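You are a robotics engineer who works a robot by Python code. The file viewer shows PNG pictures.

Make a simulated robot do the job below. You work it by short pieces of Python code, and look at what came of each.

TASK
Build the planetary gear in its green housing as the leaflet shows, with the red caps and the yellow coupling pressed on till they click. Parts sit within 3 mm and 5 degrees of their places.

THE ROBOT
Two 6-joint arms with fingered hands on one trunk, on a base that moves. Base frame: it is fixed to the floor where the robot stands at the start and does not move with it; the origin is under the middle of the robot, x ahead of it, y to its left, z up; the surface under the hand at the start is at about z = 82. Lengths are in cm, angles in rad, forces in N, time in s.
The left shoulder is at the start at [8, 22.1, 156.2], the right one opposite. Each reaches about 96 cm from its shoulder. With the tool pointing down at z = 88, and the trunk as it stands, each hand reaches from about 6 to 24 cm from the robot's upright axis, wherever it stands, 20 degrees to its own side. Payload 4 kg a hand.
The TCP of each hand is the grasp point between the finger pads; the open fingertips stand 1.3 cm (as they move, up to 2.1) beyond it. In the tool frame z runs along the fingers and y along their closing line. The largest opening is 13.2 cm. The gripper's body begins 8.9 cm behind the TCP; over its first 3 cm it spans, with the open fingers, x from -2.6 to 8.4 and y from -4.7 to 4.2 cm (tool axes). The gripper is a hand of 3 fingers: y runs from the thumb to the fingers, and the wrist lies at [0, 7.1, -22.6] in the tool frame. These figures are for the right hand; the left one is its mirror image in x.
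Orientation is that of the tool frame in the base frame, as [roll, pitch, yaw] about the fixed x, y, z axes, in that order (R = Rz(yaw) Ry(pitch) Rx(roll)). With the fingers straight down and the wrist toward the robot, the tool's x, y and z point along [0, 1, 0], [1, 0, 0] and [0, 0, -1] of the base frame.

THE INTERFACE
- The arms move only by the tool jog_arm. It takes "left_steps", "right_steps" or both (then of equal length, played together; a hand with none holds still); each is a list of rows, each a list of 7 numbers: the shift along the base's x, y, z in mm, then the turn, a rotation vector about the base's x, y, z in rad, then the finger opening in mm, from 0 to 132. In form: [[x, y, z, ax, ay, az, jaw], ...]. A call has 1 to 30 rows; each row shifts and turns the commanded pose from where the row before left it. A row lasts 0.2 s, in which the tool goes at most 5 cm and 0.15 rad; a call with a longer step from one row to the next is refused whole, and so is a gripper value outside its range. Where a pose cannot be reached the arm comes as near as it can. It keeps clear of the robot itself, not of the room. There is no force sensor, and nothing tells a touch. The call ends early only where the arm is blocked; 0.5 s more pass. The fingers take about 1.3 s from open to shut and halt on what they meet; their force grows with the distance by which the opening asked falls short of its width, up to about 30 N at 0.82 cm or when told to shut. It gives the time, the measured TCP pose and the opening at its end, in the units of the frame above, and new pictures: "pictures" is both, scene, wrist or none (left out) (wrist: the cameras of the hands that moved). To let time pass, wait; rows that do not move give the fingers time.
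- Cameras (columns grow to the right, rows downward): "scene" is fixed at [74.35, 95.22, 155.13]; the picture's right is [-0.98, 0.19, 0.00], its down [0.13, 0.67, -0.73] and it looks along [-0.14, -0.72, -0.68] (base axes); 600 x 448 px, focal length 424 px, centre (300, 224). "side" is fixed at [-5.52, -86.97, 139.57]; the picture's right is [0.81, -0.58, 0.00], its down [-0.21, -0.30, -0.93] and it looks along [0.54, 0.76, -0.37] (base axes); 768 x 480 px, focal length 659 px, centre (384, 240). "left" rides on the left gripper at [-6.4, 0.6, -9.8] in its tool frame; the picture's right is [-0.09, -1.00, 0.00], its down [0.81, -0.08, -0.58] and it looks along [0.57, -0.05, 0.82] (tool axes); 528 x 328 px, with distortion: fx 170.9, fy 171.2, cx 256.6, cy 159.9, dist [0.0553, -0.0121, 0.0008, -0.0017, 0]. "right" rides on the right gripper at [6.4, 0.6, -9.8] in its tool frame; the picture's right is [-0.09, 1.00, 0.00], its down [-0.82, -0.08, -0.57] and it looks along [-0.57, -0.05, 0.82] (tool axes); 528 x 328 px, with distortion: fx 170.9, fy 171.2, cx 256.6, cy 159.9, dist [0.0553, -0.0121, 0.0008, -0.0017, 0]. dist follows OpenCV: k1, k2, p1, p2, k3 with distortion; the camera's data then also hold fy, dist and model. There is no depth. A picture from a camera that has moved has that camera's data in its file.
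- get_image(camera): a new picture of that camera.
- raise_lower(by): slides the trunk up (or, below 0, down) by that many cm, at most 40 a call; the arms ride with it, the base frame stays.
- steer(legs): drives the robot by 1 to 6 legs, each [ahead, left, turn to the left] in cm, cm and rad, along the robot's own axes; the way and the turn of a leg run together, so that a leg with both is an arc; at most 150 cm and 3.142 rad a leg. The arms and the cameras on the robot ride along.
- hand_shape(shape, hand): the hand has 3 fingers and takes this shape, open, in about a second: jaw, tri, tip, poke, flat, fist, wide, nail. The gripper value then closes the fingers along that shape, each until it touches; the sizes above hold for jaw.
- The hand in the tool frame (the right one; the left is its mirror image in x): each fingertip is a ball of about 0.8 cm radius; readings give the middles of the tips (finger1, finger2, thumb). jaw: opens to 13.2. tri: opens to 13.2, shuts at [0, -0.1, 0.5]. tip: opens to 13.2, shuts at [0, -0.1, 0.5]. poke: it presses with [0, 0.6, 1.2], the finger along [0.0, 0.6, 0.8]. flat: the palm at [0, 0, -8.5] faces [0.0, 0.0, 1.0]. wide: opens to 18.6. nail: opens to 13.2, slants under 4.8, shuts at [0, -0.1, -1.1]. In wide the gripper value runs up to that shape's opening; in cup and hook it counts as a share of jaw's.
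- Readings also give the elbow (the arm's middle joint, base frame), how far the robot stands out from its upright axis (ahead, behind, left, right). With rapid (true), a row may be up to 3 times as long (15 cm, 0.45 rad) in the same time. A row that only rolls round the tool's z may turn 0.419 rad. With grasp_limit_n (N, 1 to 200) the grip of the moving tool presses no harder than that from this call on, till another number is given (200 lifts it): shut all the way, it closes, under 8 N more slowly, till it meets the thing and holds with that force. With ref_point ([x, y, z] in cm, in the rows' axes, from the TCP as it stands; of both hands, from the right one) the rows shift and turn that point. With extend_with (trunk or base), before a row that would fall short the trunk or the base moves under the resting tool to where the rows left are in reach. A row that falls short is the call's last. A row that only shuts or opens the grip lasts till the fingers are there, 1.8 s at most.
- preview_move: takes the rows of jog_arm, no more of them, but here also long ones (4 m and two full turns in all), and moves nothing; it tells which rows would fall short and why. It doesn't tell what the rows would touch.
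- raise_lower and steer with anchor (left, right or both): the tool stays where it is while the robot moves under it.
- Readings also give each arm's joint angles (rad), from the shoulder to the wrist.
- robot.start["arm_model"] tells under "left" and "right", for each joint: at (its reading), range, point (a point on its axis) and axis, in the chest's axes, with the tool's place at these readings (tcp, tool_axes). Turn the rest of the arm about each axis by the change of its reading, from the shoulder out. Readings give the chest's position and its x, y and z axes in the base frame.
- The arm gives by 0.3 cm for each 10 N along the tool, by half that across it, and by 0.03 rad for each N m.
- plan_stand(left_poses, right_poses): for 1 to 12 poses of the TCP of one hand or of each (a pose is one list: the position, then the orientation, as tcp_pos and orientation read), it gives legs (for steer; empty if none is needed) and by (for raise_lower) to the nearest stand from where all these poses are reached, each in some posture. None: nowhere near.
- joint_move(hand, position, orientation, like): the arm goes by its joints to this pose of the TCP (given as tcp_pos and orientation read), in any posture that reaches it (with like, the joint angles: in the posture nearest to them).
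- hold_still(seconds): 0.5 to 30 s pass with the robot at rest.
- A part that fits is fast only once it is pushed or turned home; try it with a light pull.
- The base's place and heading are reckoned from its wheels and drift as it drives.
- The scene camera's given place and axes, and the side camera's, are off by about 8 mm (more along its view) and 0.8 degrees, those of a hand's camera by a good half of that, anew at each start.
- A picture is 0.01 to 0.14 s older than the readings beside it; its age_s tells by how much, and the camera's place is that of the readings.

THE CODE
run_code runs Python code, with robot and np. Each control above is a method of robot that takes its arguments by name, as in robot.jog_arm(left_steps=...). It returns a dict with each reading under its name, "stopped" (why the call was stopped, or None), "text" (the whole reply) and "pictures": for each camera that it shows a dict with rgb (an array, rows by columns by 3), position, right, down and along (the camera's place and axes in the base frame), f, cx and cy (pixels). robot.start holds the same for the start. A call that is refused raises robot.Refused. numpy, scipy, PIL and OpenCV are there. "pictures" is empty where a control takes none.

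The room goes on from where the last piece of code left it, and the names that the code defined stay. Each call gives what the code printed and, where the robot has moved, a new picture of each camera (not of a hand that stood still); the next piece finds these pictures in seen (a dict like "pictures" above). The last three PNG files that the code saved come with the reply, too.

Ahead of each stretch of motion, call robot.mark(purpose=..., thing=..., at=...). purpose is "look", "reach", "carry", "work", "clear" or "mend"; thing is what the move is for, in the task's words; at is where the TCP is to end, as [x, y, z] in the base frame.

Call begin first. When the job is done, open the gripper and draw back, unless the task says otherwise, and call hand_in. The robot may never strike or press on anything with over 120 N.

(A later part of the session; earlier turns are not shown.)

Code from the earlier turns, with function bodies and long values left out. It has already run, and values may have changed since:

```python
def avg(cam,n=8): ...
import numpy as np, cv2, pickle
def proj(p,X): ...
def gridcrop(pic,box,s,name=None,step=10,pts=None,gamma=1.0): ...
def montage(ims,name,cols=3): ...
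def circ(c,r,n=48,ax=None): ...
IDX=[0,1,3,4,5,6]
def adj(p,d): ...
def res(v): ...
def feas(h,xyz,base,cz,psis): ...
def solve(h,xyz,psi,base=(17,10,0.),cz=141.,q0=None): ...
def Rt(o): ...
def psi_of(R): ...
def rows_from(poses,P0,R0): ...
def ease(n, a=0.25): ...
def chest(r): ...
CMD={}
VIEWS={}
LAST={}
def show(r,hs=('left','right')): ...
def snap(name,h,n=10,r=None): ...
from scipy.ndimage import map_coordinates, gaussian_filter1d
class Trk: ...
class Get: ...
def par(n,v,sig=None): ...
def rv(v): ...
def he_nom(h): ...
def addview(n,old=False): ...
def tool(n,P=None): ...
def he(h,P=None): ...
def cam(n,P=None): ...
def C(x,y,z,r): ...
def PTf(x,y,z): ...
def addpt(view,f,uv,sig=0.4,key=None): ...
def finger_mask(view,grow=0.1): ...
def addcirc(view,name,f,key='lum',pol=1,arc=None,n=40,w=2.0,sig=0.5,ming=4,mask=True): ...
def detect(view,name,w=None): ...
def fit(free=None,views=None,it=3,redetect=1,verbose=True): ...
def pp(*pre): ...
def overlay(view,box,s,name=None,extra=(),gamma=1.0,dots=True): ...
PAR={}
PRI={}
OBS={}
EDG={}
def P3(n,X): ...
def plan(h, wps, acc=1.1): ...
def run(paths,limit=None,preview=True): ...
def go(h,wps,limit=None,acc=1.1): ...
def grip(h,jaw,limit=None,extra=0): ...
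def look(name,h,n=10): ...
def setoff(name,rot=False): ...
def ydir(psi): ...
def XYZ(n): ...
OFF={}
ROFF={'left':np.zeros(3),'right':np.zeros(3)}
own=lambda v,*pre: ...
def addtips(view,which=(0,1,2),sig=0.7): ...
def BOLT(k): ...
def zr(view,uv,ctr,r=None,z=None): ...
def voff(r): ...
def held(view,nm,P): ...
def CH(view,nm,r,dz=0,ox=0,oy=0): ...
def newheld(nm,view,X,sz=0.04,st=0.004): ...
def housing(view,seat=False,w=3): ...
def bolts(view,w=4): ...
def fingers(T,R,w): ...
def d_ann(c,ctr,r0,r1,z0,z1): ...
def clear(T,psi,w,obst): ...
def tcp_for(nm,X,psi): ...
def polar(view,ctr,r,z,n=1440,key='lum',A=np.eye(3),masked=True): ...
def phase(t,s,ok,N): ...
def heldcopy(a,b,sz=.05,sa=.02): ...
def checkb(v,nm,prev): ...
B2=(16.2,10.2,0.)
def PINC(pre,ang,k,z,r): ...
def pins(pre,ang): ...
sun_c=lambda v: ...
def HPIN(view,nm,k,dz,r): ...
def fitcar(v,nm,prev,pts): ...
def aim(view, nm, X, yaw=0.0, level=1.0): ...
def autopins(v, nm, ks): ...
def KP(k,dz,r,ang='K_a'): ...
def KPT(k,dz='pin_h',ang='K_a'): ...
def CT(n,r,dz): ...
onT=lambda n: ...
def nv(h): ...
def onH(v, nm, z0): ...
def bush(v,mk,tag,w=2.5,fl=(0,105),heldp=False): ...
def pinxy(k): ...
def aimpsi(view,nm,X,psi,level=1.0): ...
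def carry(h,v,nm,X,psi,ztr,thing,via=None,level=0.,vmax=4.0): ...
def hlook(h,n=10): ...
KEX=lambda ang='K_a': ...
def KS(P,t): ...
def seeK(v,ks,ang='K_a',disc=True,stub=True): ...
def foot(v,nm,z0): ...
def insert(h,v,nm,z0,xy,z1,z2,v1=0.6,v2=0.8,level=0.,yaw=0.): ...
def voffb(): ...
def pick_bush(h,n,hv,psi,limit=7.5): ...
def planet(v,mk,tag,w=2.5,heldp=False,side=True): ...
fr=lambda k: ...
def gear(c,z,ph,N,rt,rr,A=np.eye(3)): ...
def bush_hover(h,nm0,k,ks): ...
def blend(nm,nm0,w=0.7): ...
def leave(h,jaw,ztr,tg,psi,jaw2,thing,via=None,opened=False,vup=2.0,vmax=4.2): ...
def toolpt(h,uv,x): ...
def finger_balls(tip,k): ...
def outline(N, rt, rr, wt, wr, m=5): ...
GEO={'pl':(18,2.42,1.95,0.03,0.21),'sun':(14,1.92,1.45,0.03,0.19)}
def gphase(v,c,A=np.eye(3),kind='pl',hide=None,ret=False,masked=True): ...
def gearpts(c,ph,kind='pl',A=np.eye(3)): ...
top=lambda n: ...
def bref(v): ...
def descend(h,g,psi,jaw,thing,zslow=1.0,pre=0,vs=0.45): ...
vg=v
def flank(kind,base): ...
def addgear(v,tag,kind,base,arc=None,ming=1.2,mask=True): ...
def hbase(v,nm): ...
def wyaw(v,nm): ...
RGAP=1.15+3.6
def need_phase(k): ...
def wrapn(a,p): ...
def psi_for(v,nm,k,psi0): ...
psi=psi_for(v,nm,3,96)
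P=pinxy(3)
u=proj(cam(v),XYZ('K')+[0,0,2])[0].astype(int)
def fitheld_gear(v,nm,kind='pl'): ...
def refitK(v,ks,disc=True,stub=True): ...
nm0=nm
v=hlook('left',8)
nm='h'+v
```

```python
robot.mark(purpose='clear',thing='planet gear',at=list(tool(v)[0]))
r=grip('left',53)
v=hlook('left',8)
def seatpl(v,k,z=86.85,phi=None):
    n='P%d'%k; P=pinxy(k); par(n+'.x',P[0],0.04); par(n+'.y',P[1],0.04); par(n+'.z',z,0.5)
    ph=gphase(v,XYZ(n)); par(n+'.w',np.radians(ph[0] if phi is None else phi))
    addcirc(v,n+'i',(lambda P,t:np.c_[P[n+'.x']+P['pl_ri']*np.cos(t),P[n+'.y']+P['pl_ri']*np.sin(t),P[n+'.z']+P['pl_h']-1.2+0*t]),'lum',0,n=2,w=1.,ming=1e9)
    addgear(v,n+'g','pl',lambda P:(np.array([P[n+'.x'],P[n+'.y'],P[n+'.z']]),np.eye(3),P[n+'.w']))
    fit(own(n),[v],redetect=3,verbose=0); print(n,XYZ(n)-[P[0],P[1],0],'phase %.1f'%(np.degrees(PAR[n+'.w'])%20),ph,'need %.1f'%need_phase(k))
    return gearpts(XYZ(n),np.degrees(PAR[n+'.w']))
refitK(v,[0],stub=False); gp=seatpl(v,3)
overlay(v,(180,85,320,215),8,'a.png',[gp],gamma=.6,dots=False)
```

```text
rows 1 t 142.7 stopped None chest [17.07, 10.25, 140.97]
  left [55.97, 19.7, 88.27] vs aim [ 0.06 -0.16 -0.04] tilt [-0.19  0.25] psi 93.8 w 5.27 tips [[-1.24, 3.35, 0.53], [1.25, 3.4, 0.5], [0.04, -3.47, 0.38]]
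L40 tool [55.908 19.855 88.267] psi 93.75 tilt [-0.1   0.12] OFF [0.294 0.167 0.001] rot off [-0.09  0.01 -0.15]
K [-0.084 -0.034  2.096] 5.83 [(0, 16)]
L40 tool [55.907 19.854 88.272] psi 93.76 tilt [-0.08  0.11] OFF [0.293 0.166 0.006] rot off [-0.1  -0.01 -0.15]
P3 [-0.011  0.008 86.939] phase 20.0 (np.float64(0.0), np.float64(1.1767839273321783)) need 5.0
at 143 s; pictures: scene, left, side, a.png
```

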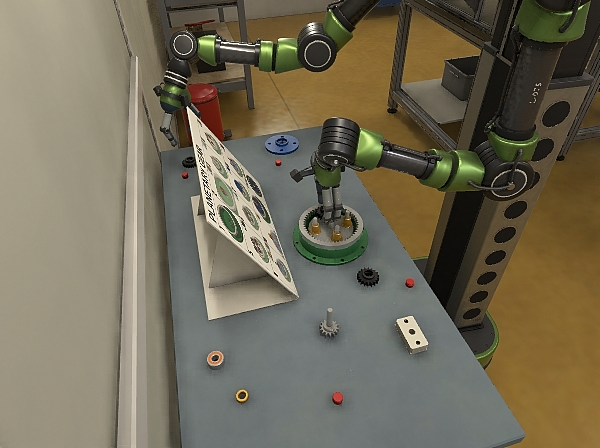

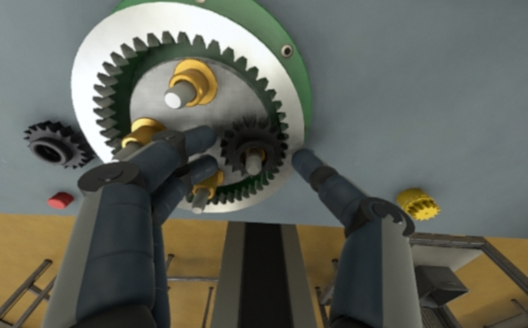

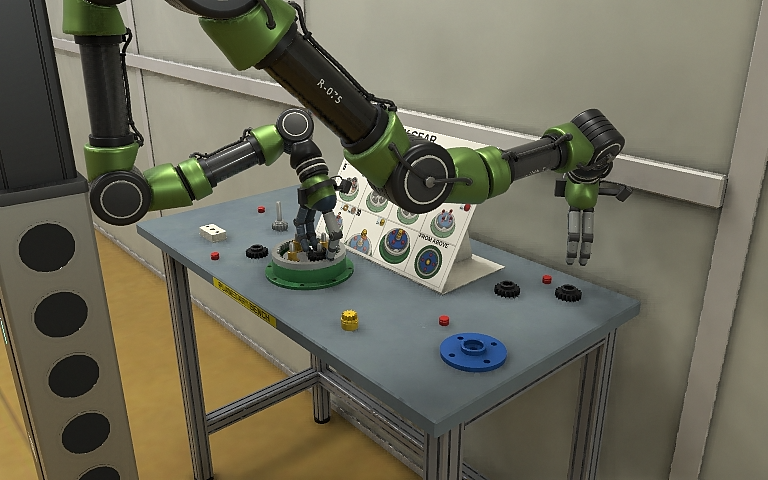

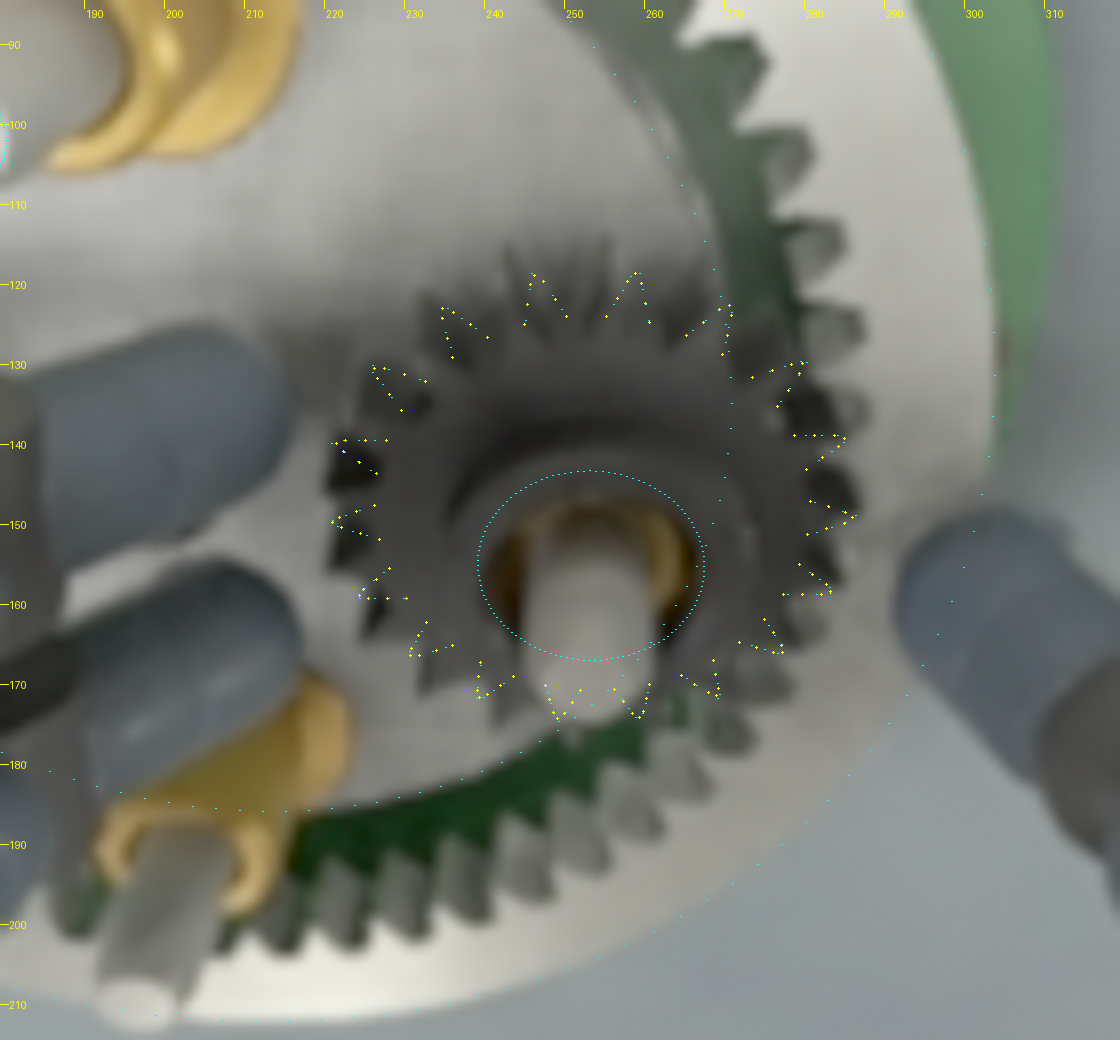

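```python
def zscan(v,k,zs=np.arange(86.7,88.2,0.1)):
    P=pinxy(k); best=[]
    for z in zs:
        phs,sc=gphase(v,[P[0],P[1],z],ret=True); sm=gaussian_filter1d(sc,2,mode='wrap'); best.append((round(sm.max(),3),round(z,2),phs[sm.argmax()]))
    return best
B=zscan(v,3); print(B); b=max(B)
gp=seatpl(v,3,b[1],b[2])
overlay(v,(180,85,320,215),8,'a.png',[gp,circ([*pinxy(3)[:2],85.52+2.25],0.85),circ([*pinxy(3)],0.36,20),circ([*pinxy(3)[:2],PAR['P3.z']+0.84],1.32)],gamma=.6,dots=False)
S8={c:avg(c,3) for c in ['side','scene']}; montage([gridcrop(S8['side'],(265,225,355,285),7),gridcrop(S8['scene'],(290,195,375,260),7)],'b.png',2)
```

```text
[(np.float64(0.346), np.float64(86.7), np.float64(17.25)), (np.float64(0.362), np.float64(86.8), np.float64(16.75)), (np.float64(0.374), np.float64(86.9), np.float64(0.5)), (np.float64(0.409), np.float64(87.0), np.float64(1.5)), (np.float64(0.448), np.float64(87.1), np.float64(2.75)), (np.float64(0.495), np.float64(87.2), np.float64(8.25)), (np.float64(0.531), np.float64(87.3), np.float64(7.75)), (np.float64(0.53), np.float64(87.4), np.float64(4.75)), (np.float64(0.536), np.float64(87.5), np.float64(4.75)), (np.float64(0.464), np.float64(87.6), np.float64(3.75)), (np.float64(0.454), np.float64(87.7), np.float64(19.0)), (np.float64(0.468), np.float64(87.8), np.float64(18.25)), (np.float64(0.426), np.float64(87.9), np.float64(0.75)), (np.float64(0.395), np.float64(88.0), np.float64(1.5)), (np.float64(0.36), np.float64(88.1), np.float64(4.5))]
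P3 [-0.018  0.025 87.43 ] phase 4.9 (np.float64(4.75), np.float64(1.3682802574048012)) need 5.0
at 143 s; pictures: a.png, b.png
```

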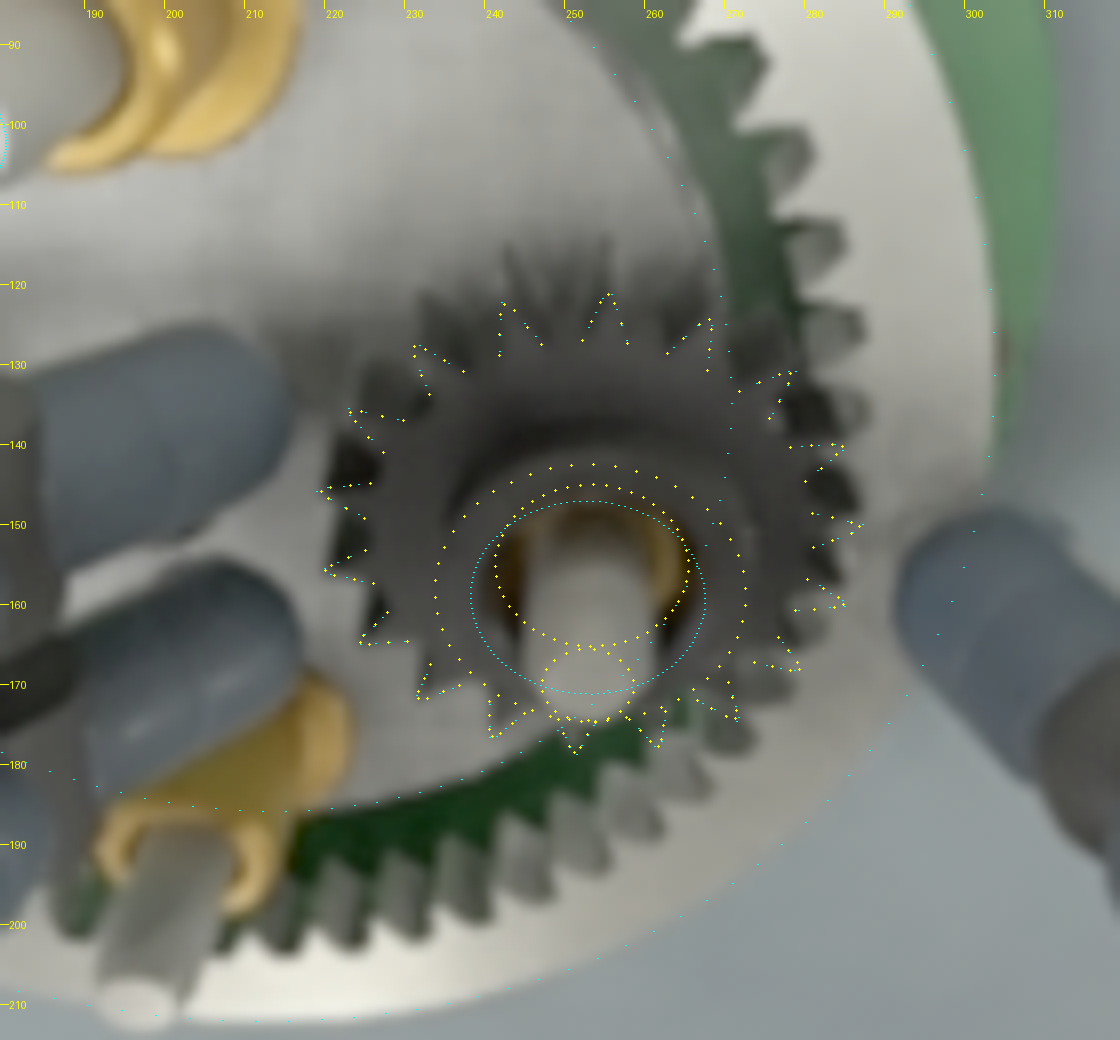

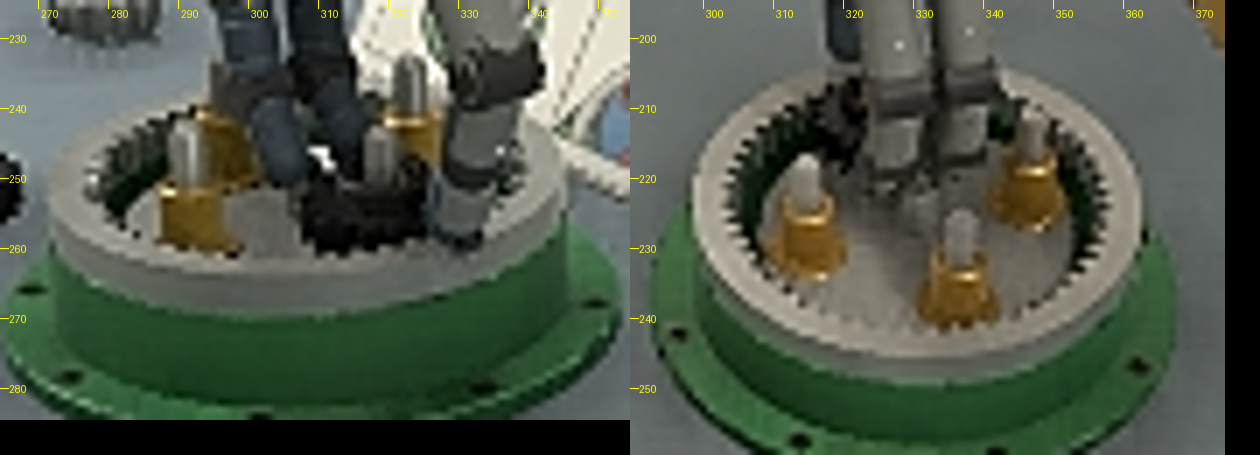

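```python
v1=v; v=hlook('left',16); B=zscan(v,3); print(max(B))
d=np.abs(VIEWS[v]['rgb'].astype(float)-VIEWS[v1]['rgb']).mean(2); print(d[110:185,215:290].mean(),d[:80,300:].mean())
gp=seatpl(v,3,87.43,4.9)
nm='h'+v; newheld(nm,v,XYZ('P3'),0.3,0.1); c,A=held(v,nm,Get(PAR)); a=A.T@[np.cos(PAR['P3.w']),np.sin(PAR['P3.w']),0]; par(nm+'.w',np.arctan2(a[1],a[0])); OBS.pop((v,'P3g')); EDG.pop((v,'P3g')); addgear(v,'hg','pl',hbase(v,nm)); fit(own(nm),[v],redetect=4,verbose=0); pp(nm+'.'); c,A=held(v,nm,Get(PAR)); print(c-pinxy(3)*[1,1,0],np.degrees(A[:2,2]))
H=XYZ('seat'); a=np.radians(1.15+7.2*np.arange(50)); rt=np.c_[H[0]+6.11*np.cos(a),H[1]+6.11*np.sin(a),0*a+PAR['ring_z']]
overlay(v,(215,105,305,195),12,'a.png',[rt,gearpts(XYZ('P3')-[0,0,0.58],4.9)],gamma=.55,dots=False)
gridcrop(VIEWS[v],(215,105,305,195),12,'b.png',gamma=.55)
```

```text
L41 tool [55.908 19.855 88.267] psi 93.76 tilt [-0.1   0.11] OFF [0.293 0.167 0.001] rot off [-0.09  0.01 -0.15]
(np.float64(0.535), np.float64(87.5), np.float64(4.75))
1.5244444444444445 3.0847039473684212
P3 [-0.02   0.021 87.418] phase 4.9 (np.float64(4.75), np.float64(1.3656823764779475)) need 5.0
hL41.x=0.094(0.052)  hL41.y=0.046(0.009)  hL41.z=0.990(0.082)  hL41.a=-0.078(0.011)  hL41.b=-0.034(0.011)  hL41.w=-3.135(0.005)
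[-0.073  0.018 87.278] [-1.566 -4.719]
at 143 s; pictures: a.png, b.png
```

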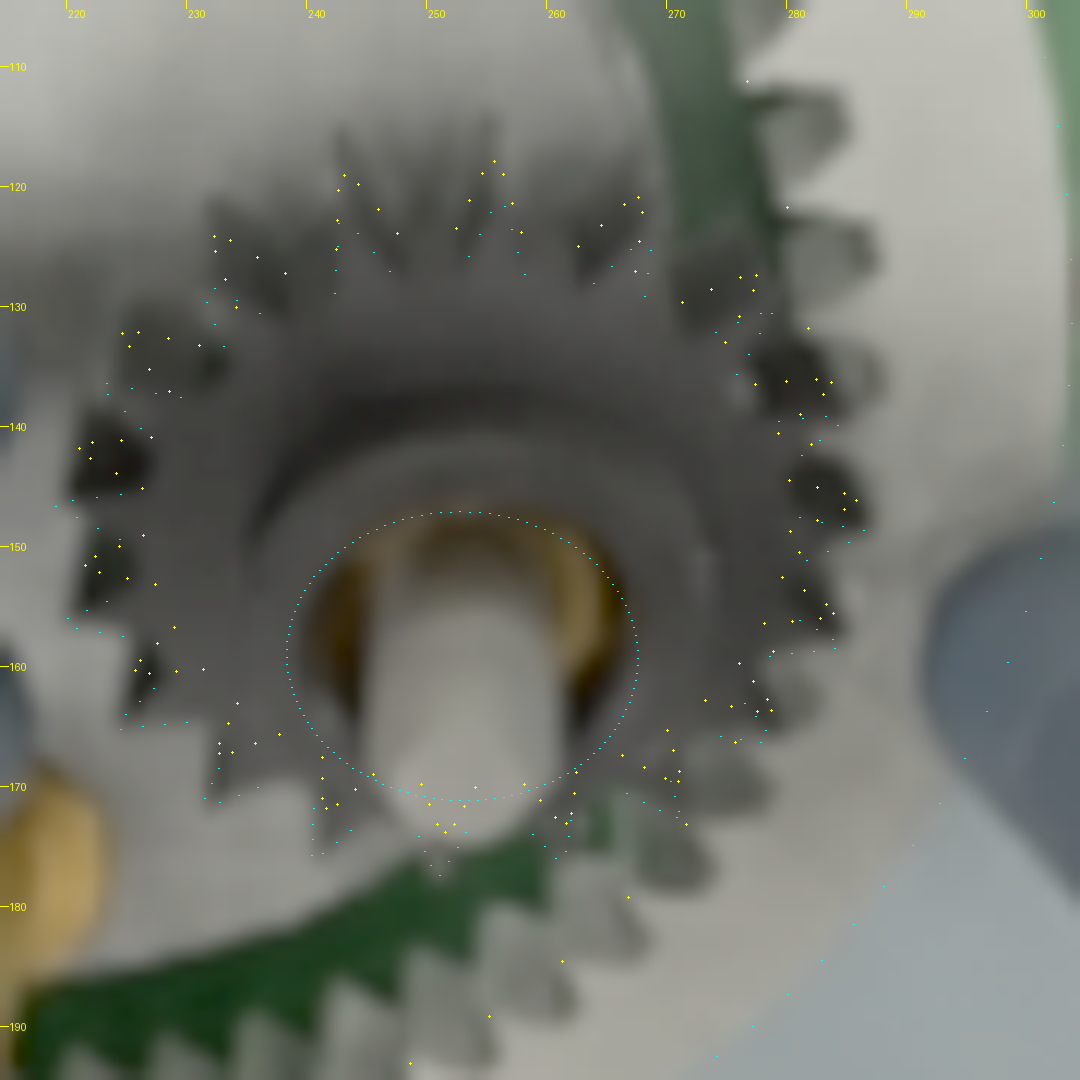

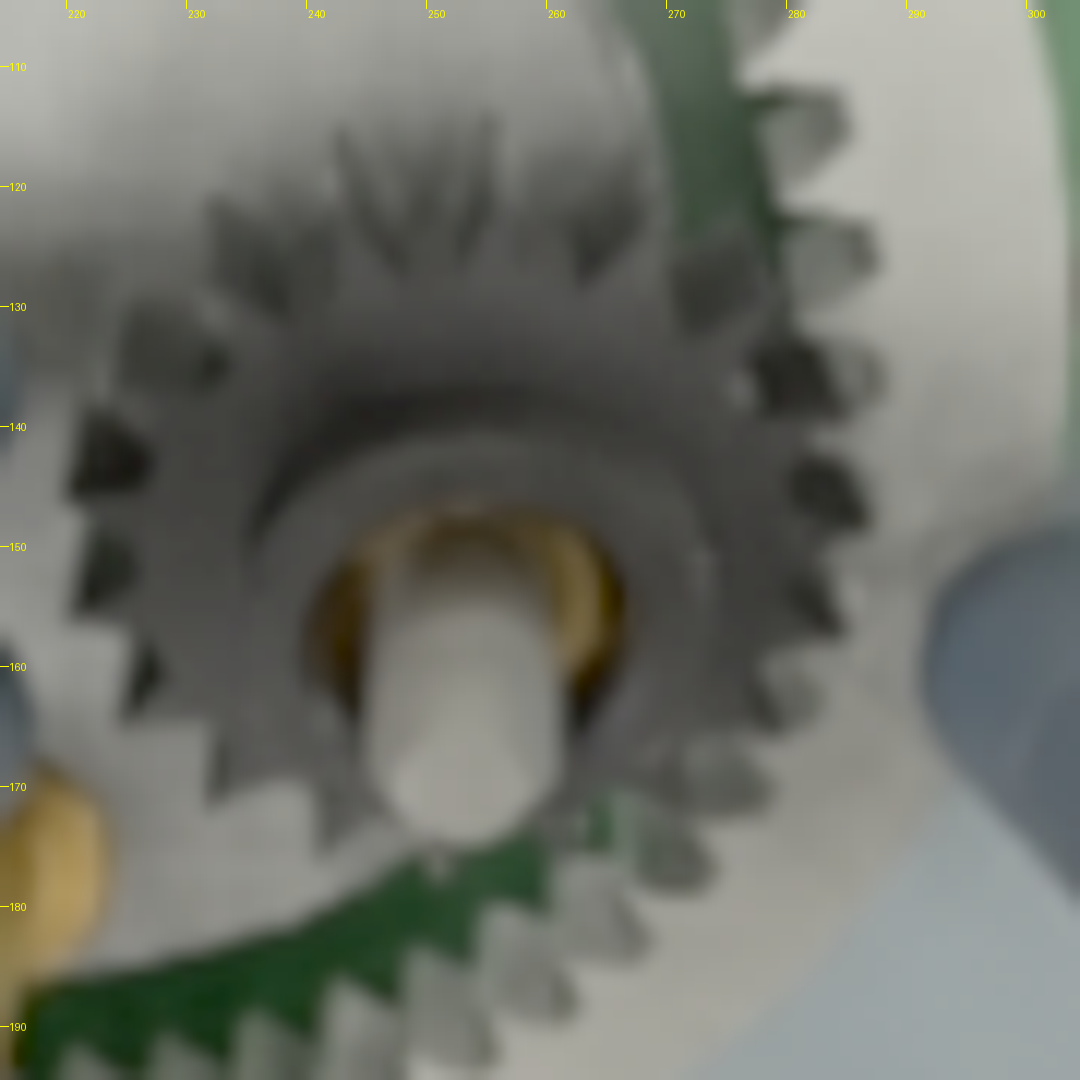

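```python
P=pinxy(3); psi=psi_of(tool(v)[1]); t0=tool(v)[0]
q=np.array([P[0],P[1],0])-0.3*ydir(psi)
robot.mark(purpose='work',thing='planet gear',at=[q[0],q[1],88.3])
Pc,R,j=CMD['left']; o=OFF['left']
path=[(Pc+[0,0,0.5],R,53),(Pc+[0,0,1.1],R,53),(q+[0,0,89.45]-o,R,40),(q+[0,0,89.4]-o,R,29),(q+[0,0,89.15]-o,R,29),(q+[0,0,88.85]-o,R,29),(q+[0,0,88.55]-o,R,29),(q+[0,0,88.35]-o,R,29),(q+[0,0,88.25]-o,R,29)]
r=run({'left':path})
o=OFF['left'].copy(); v=hlook('left',12); B=zscan(v,3); print(max(B)); OFF['left']=o
gp=seatpl(v,3,max(B)[1],max(B)[2])
overlay(v,(200,100,310,200),10,'a.png',[gp],gamma=.55,dots=False)
```

```text
rows 9 t 145.6 stopped None chest [17.07, 10.25, 140.97]
  left [55.86, 19.58, 88.37] vs aim [-0.04  0.    0.12] tilt [-0.18  0.14] psi 93.8 w 2.9 tips [[-1.21, 2.31, 0.56], [1.22, 2.19, 0.5], [-0.05, -2.39, 0.43]]
L42 tool [55.911 19.684 88.355] psi 93.77 tilt [-0.1   0.02] OFF [0.301 0.272 0.106] rot off [-0.18  0.01 -0.14]
(np.float64(0.486), np.float64(86.7), np.float64(5.5))
P3 [-0.019  0.009 86.785] phase 5.7 (np.float64(5.5), np.float64(1.3466737959848603)) need 5.0
at 146 s; pictures: scene, left, side, a.png
```

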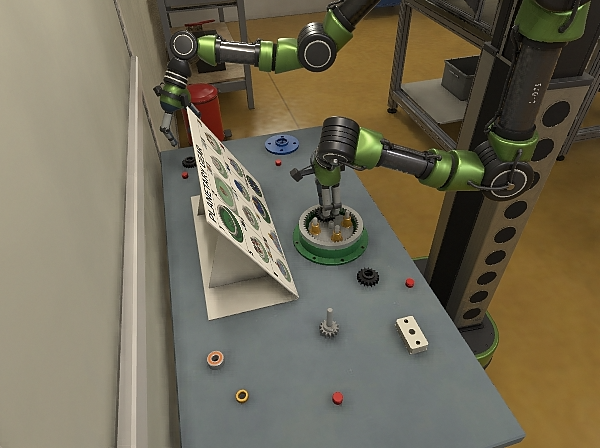

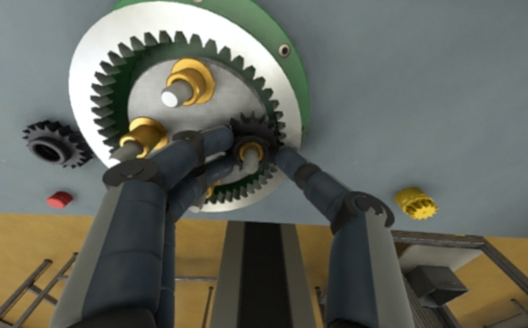

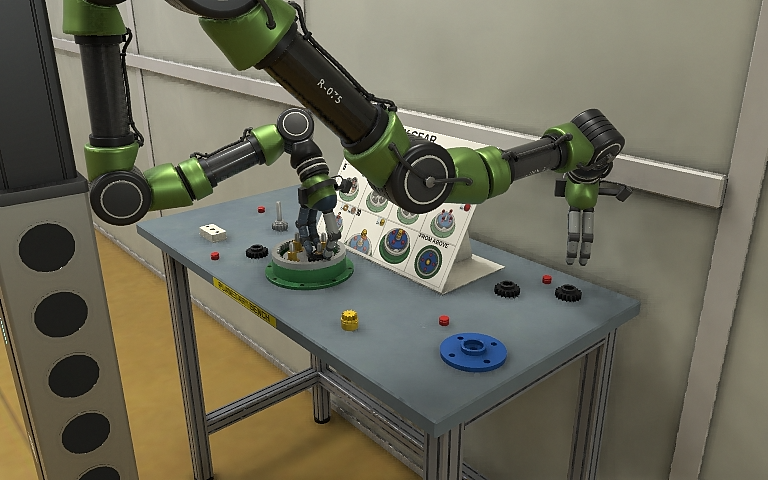

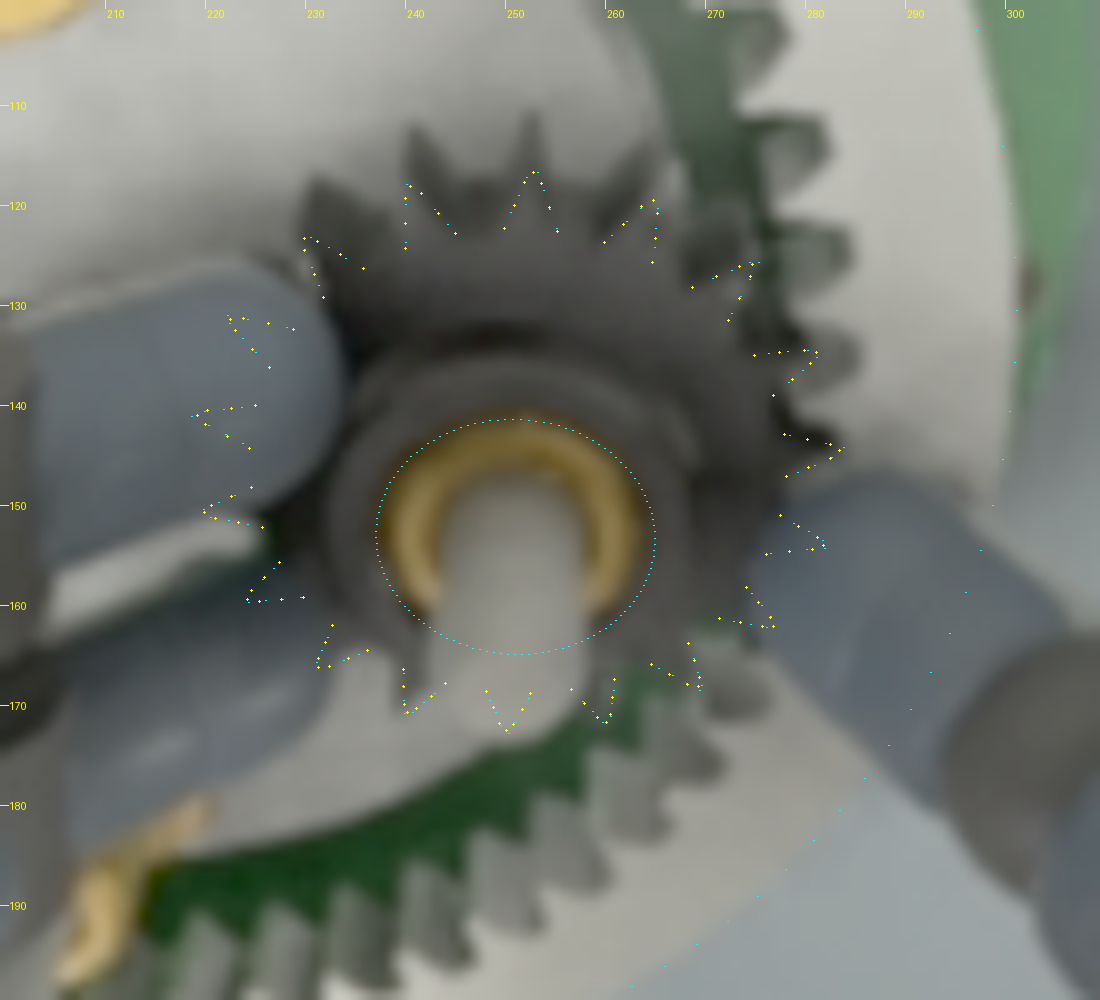

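```python
psi=142.5; tg=np.array([PAR['plC.x'],PAR['plC.y'],87.3])-0.12*ydir(psi)
OFF['left']=np.array([0.3,0.15,0.05]); ROFF['left']=np.radians([-0.1,-0.05,0.0])
leave('left',29,92.6,tg,psi,59,'planet gear',opened=True)
v=hlook('left'); 
def locate_pl(v,n):
    for k in [k for k in OBS if k[1].startswith(n)]: OBS.pop(k); EDG.pop(k,None)
    planet(v,onT(n),n,4,side=False); fit(own(n),[v],redetect=3,verbose=0); ph=gphase(v,top(n)); par(n+'.w',np.radians(ph[0]))
    addgear(v,n+'g','pl',lambda P:(np.array([P[n+'.x'],P[n+'.y'],P['tab']+P['pl_g']]),np.eye(3),P[n+'.w'])); fit(own(n),[v],redetect=3,verbose=0)
    print(n,top(n),'phase %.1f'%(np.degrees(PAR[n+'.w'])%20),ph); return np.degrees(PAR[n+'.w'])%20
ph=locate_pl(v,'plC')
overlay(v,(210,95,300,175),9,'a.png',gamma=.5)
```

```text
rows 16 t 149.3 stopped None chest [17.0, 10.21, 140.93]
  left [50.67, 38.25, 87.28] vs aim [ 0.03  0.02 -0.02] tilt [0.09 0.36] psi 142.4 w 5.78 tips [[-1.24, 3.72, 0.49], [1.2, 3.72, 0.52], [-0.03, -3.83, 0.4]]
L43 tool [50.572 38.352 87.303] psi 142.48 tilt [0.01 0.29] OFF [0.236 0.271 0.053] rot off [ 0.19 -0.06 -0.02]
plC [50.517 38.319 83.108] phase 12.2 (np.float64(12.0), np.float64(1.5800895555873646))
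at 149 s; pictures: scene, left, side, a.png
```

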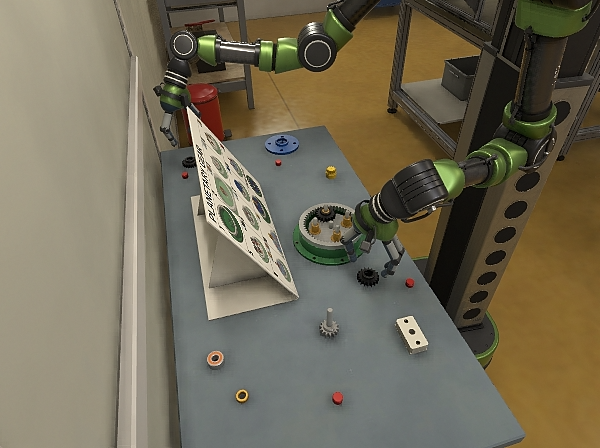

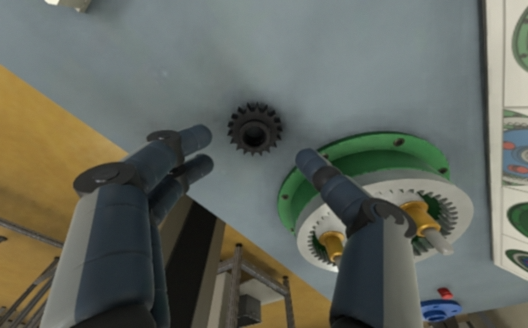

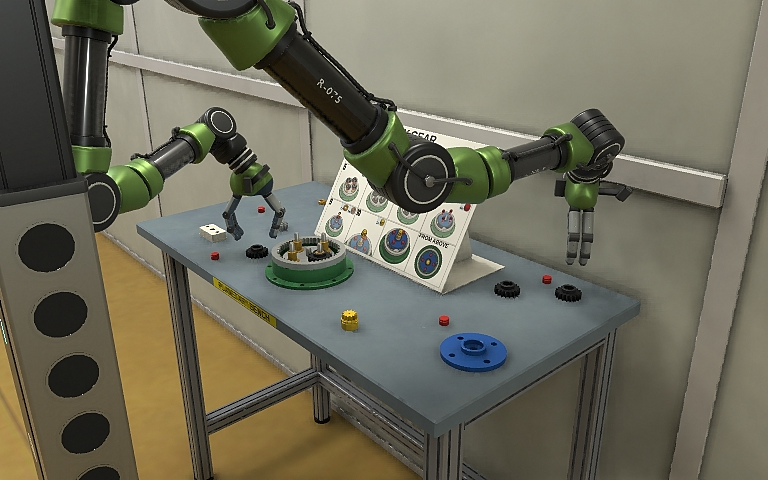

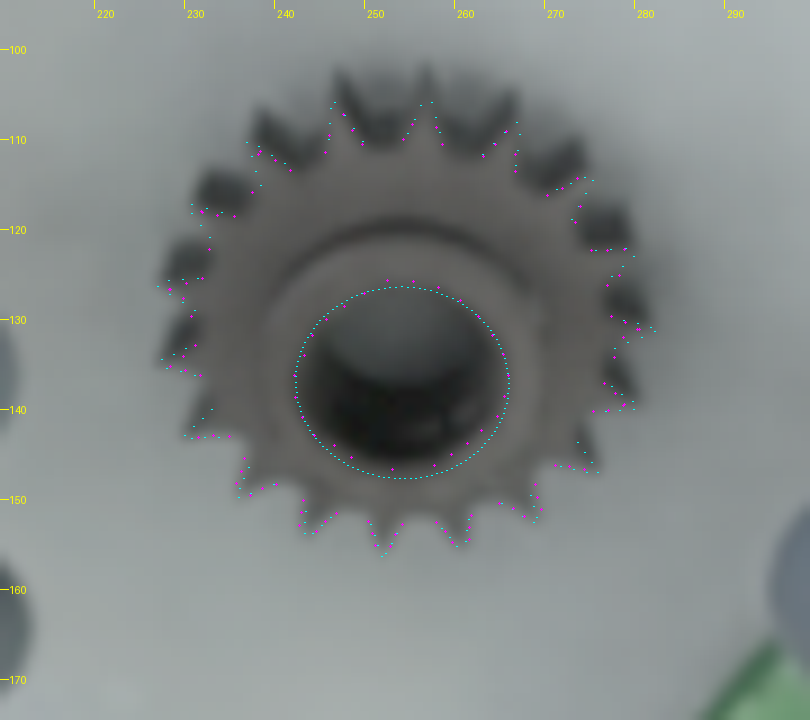

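```python
def pick_pl(h,n,hv,psi0,ref=None):
    ph=np.degrees(PAR[n+'.w']); psi=psi0+wrapn(ph+10-psi0,20); setoff(hv)
    g=np.array([PAR[n+'.x'],PAR[n+'.y'],83.36])-0.12*ydir(psi)
    descend(h,g,psi,59,'planet gear')
    v=nv(h); look(v,h,6)
    if ref: ref(v)
    planet(v,onT(n),n,3,side=False); OBS[(v,n+'i')]['c']=0.6; fit(own(v),[v],redetect=2,verbose=0)
    addgear(v,n+'g','pl',lambda P:(np.array([P[n+'.x'],P[n+'.y'],P['tab']+P['pl_g']]),np.eye(3),P[n+'.w'])); OBS.pop((v,n+'i')); EDG.pop((v,n+'i')); fit(own(v),[v],redetect=3,verbose=0)
    setoff(v); e=tool(v)[0]-g; print('miss',e,len(OBS[(v,n+'g')]['uv'])); vpre=v
    if np.abs(e).max()>0.25 or len(OBS[(v,n+'g')]['uv'])<40: print('CHECK'); return v,None
    r=grip(h,0,limit=10)
    v=nv(h); look(v,h)
    for i in range(3): PAR['%s.t%d'%(v,i)]=(tool(vpre)[0]-VIEWS[v]['T0'][0])[i]
    nm='h'+v; newheld(nm,v,top(n),0.02,0.006)
    for it in range(2): fitheld_gear(v,nm)
    montage([overlay(x,(195,105,320,200),5.2,None,gamma=.5,dots=False) for x in (vpre,v)],'b.png',2)
    return v,(nm if 3.9<r[h+'_width']<4.7 else None)
def pl_hover(h,v,nm,k,psi0,ks,via=None):
    psi=psi_for(v,nm,k,psi0); P=pinxy(k); print('psi',psi)
    carry(h,v,nm,[P[0],P[1],P[2]+0.5+1.2],psi,92.6,'planet gear',via=via)
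    nm0=nm; v=hlook(h); nm='h'+v; heldcopy(nm0,nm,0.02,0.006); fitheld_gear(v,nm); refitK(v,ks,stub=False,disc=False)
    print('foot - pin',foot(v,nm,1.2)-pinxy(k),'need',need_phase(k),'have',wyaw(v,nm)%20)
    u=proj(cam(v),XYZ('K')+[0,0,2])[0].astype(int)
    overlay(v,(u[0]-90,max(0,u[1]-70),u[0]+90,max(205,u[1]+75)),6.5,'a.png',KEX(),dots=False,gamma=.7); return v,nm
v,nm=pick_pl('left','plC',v,142.5,ref=housing)
if nm: v,nm=pl_hover('left',v,nm,0,100,[1,2,3])
```

```text
L43 tool [50.572 38.352 87.303] psi 142.48 tilt [0.01 0.29] OFF [0.236 0.271 0.053] rot off [ 0.19 -0.06 -0.02]
left hand would fall short: row 2, 3, 4, 5, 6 (row 2: the arm would meet the robot's body; short by 1.0 cm and 0.0 rad; the last pose is in reach with the trunk moved by -5.0 cm; with extend_with the robot looks for a place from which the rows are in reach)
left fingertips at the last pose, as now bent (base frame): [[48.5, 41.3, 82.9], [47.0, 39.4, 82.9], [53.7, 35.7, 83.0]]
Traceback (most recent call last):
  File "code82", line 26, in <module>
    v,nm=pick_pl('left','plC',v,142.5,ref=housing)
         ~~~~~~~^^^^^^^^^^^^^^^^^^^^^^^^^^^^^^^^^^
  File "code82", line 5, in pick_pl
    descend(h,g,psi,59,'planet gear')
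    ~~~~~~~^^^^^^^^^^^^^^^^^^^^^^^^^^
  File "code72", line 7, in descend
    return run({h:path})
RuntimeError: not in reach
at 149 s; pictures: scene, side
```

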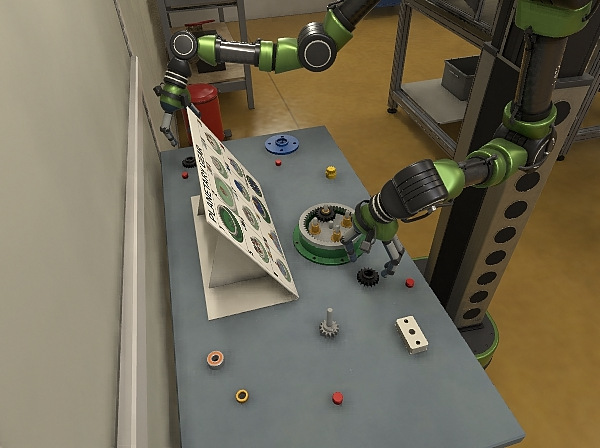

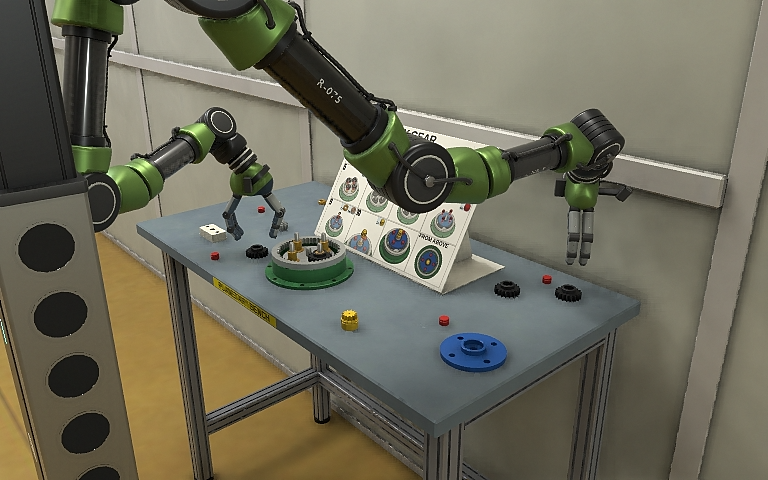

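```python
def test(h,W):
    p=plan(h,W); t=robot.preview_move(**{h+'_steps':rows_from(p,CMD[h][0],CMD[h][1])})['text']; return t.split('\n')[0][:200]
for psi in [102.2,122.2,162.2,182.2]:
    g=np.array([PAR['plC.x'],PAR['plC.y'],83.36])-0.12*ydir(psi)
    q,e,pts=solve('left',g,psi,B2); print(psi,q[IDX].round(2),pts[3].round(1),test('left',[dict(p=g+[0,0,2.6],psi=psi),dict(p=g)]))
print(LAST['r']['left_elbow'])
```

```text
102.2 [ 0.48 -0.28  2.01  0.71 -1.87  1.47] [ 18.7  29.1 103.9] every row is in reach
122.2 [ 0.49 -0.34  2.06  0.7  -1.65  1.72] [ 16.5  27.9 104.4] every row is in reach
162.2 [ 0.4  -0.46  2.14  0.47 -1.17  2.36] [ 12.2  27.  105.7] left hand would fall short: row 2, 3, 4, 5, 6, 7 (row 2: the arm would meet the robot's body; short by 0.3 cm and 0.07 rad; the last pose is in reach with the trunk moved by -15.0 cm; with extend_with
182.2 [ 0.3  -0.49  2.16  0.2  -1.    2.83] [ 10.7  27.9 106.2] left hand would fall short: row 2, 3, 4, 5, 6, 7, 8, 9, 10 (row 2: the arm would meet the robot's body; short by 0.1 cm and 0.07 rad; the last pose is in reach with the trunk moved by -15.0 cm; with e
[14.43, 27.08, 105.35]
at 149 s; pictures: scene, side
```

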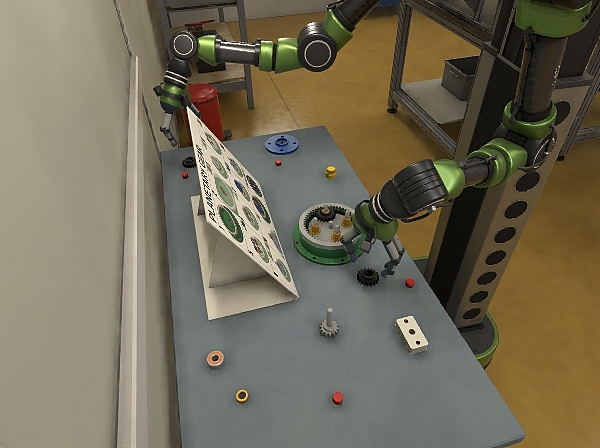

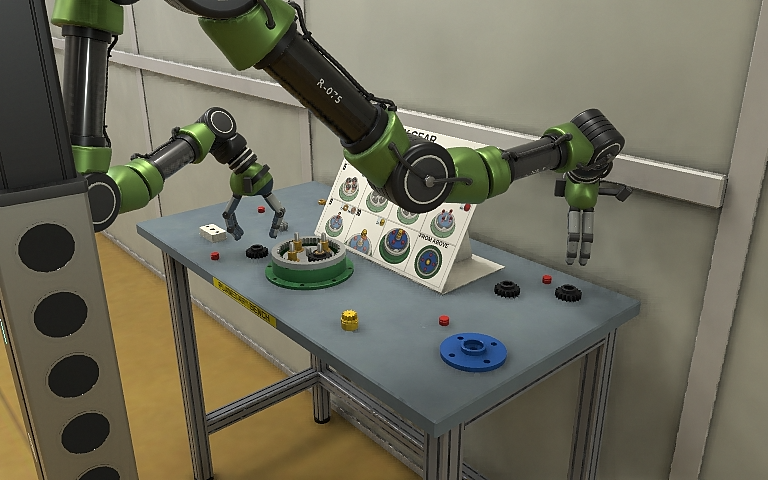

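```python
H=XYZ('seat'); c=clear([PAR['plC.x'],PAR['plC.y'],83.36],122.2,59,dict(ring=(H,0,7.65,82,86.86),fl=(H,0,9.6,81,82.6))); print(c)
if min(c.values())>0.3:
    v,nm=pick_pl('left','plC','L43',122.5,ref=housing)
    if nm: v,nm=pl_hover('left',v,nm,0,100,[1,2,3])
```

```text
{'ring': np.float64(1.53), 'fl': np.float64(1.1)}
L43 tool [50.572 38.352 87.303] psi 142.48 tilt [0.01 0.29] OFF [0.236 0.271 0.053] rot off [ 0.19 -0.06 -0.02]
rows 12 t 152.0 stopped None chest [17.01, 10.21, 140.93]
  left [50.58, 38.04, 83.5] vs aim [-0.   -0.18  0.14] tilt [-0.17  0.27] psi 122.3 w 5.78 tips [[-1.24, 3.72, 0.49], [1.2, 3.72, 0.52], [-0.03, -3.83, 0.4]]
L44 tool [50.462 38.175 83.403] psi 122.39 tilt [-0.19  0.26] OFF [0.118 0.228 0.096] rot off [0.16 0.14 0.15]
miss [-0.119 -0.043  0.043] 100
rows 1 t 152.8 stopped None chest [16.99, 10.19, 140.93]
  left [50.61, 38.02, 83.53] vs aim [ 0.15 -0.15  0.13] tilt [-0.01  0.24] psi 122.5 w 4.28 tips [[-1.2, 2.97, 0.56], [1.16, 2.9, 0.55], [-0.05, -3.17, 0.53]]
hL45.x=-0.127(0.014)  hL45.y=0.043(0.007)  hL45.z=0.292(0.019)  hL45.a=0.003(0.005)  hL45.b=-0.004(0.005)  hL45.w=0.011(0.003)
tooth angle 13.10 (np.float64(0.5), np.float64(1.9014475925648622))
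hL45.x=-0.127(0.014)  hL45.y=0.043(0.007)  hL45.z=0.292(0.019)  hL45.a=0.003(0.005)  hL45.b=-0.004(0.005)  hL45.w=0.011(0.003)
tooth angle 13.10 (np.float64(0.5), np.float64(2.0923263459715895))
psi 92.85934767192941
rows 15 t 156.5 stopped None chest [17.04, 10.25, 141.04]
  left [59.61, 24.2, 91.31] vs aim [ 0.27 -0.03 -0.12] tilt [-0.07  0.32] psi 92.8 w 4.09 tips [[-1.12, 2.8, 0.53], [1.14, 2.83, 0.49], [-0.04, -2.88, 0.43]]
L46 tool [59.489 24.195 91.377] psi 92.85 tilt [-0.07  0.22] OFF [0.263 0.193 0.046] rot off [0.11 0.08 0.22]
hL46.x=-0.041(0.016)  hL46.y=0.015(0.008)  hL46.z=0.304(0.019)  hL46.a=0.005(0.005)  hL46.b=-0.012(0.005)  hL46.w=0.319(0.003)
tooth angle 1.14 (np.float64(18.5), np.float64(1.7287054537600284))
K [-0.09  -0.019  2.096] 6.13 [(1, 3), (2, 15), (3, 12)]
L46 tool [59.489 24.194 91.378] psi 92.85 tilt [-0.07  0.22] OFF [0.263 0.193 0.047] rot off [0.11 0.08 0.22]
foot - pin [ 0.083 -0.103  0.439] need 2.546594909789791 have 1.1378043016175923
at 156 s; pictures: scene, left, side, b.png, a.png
```

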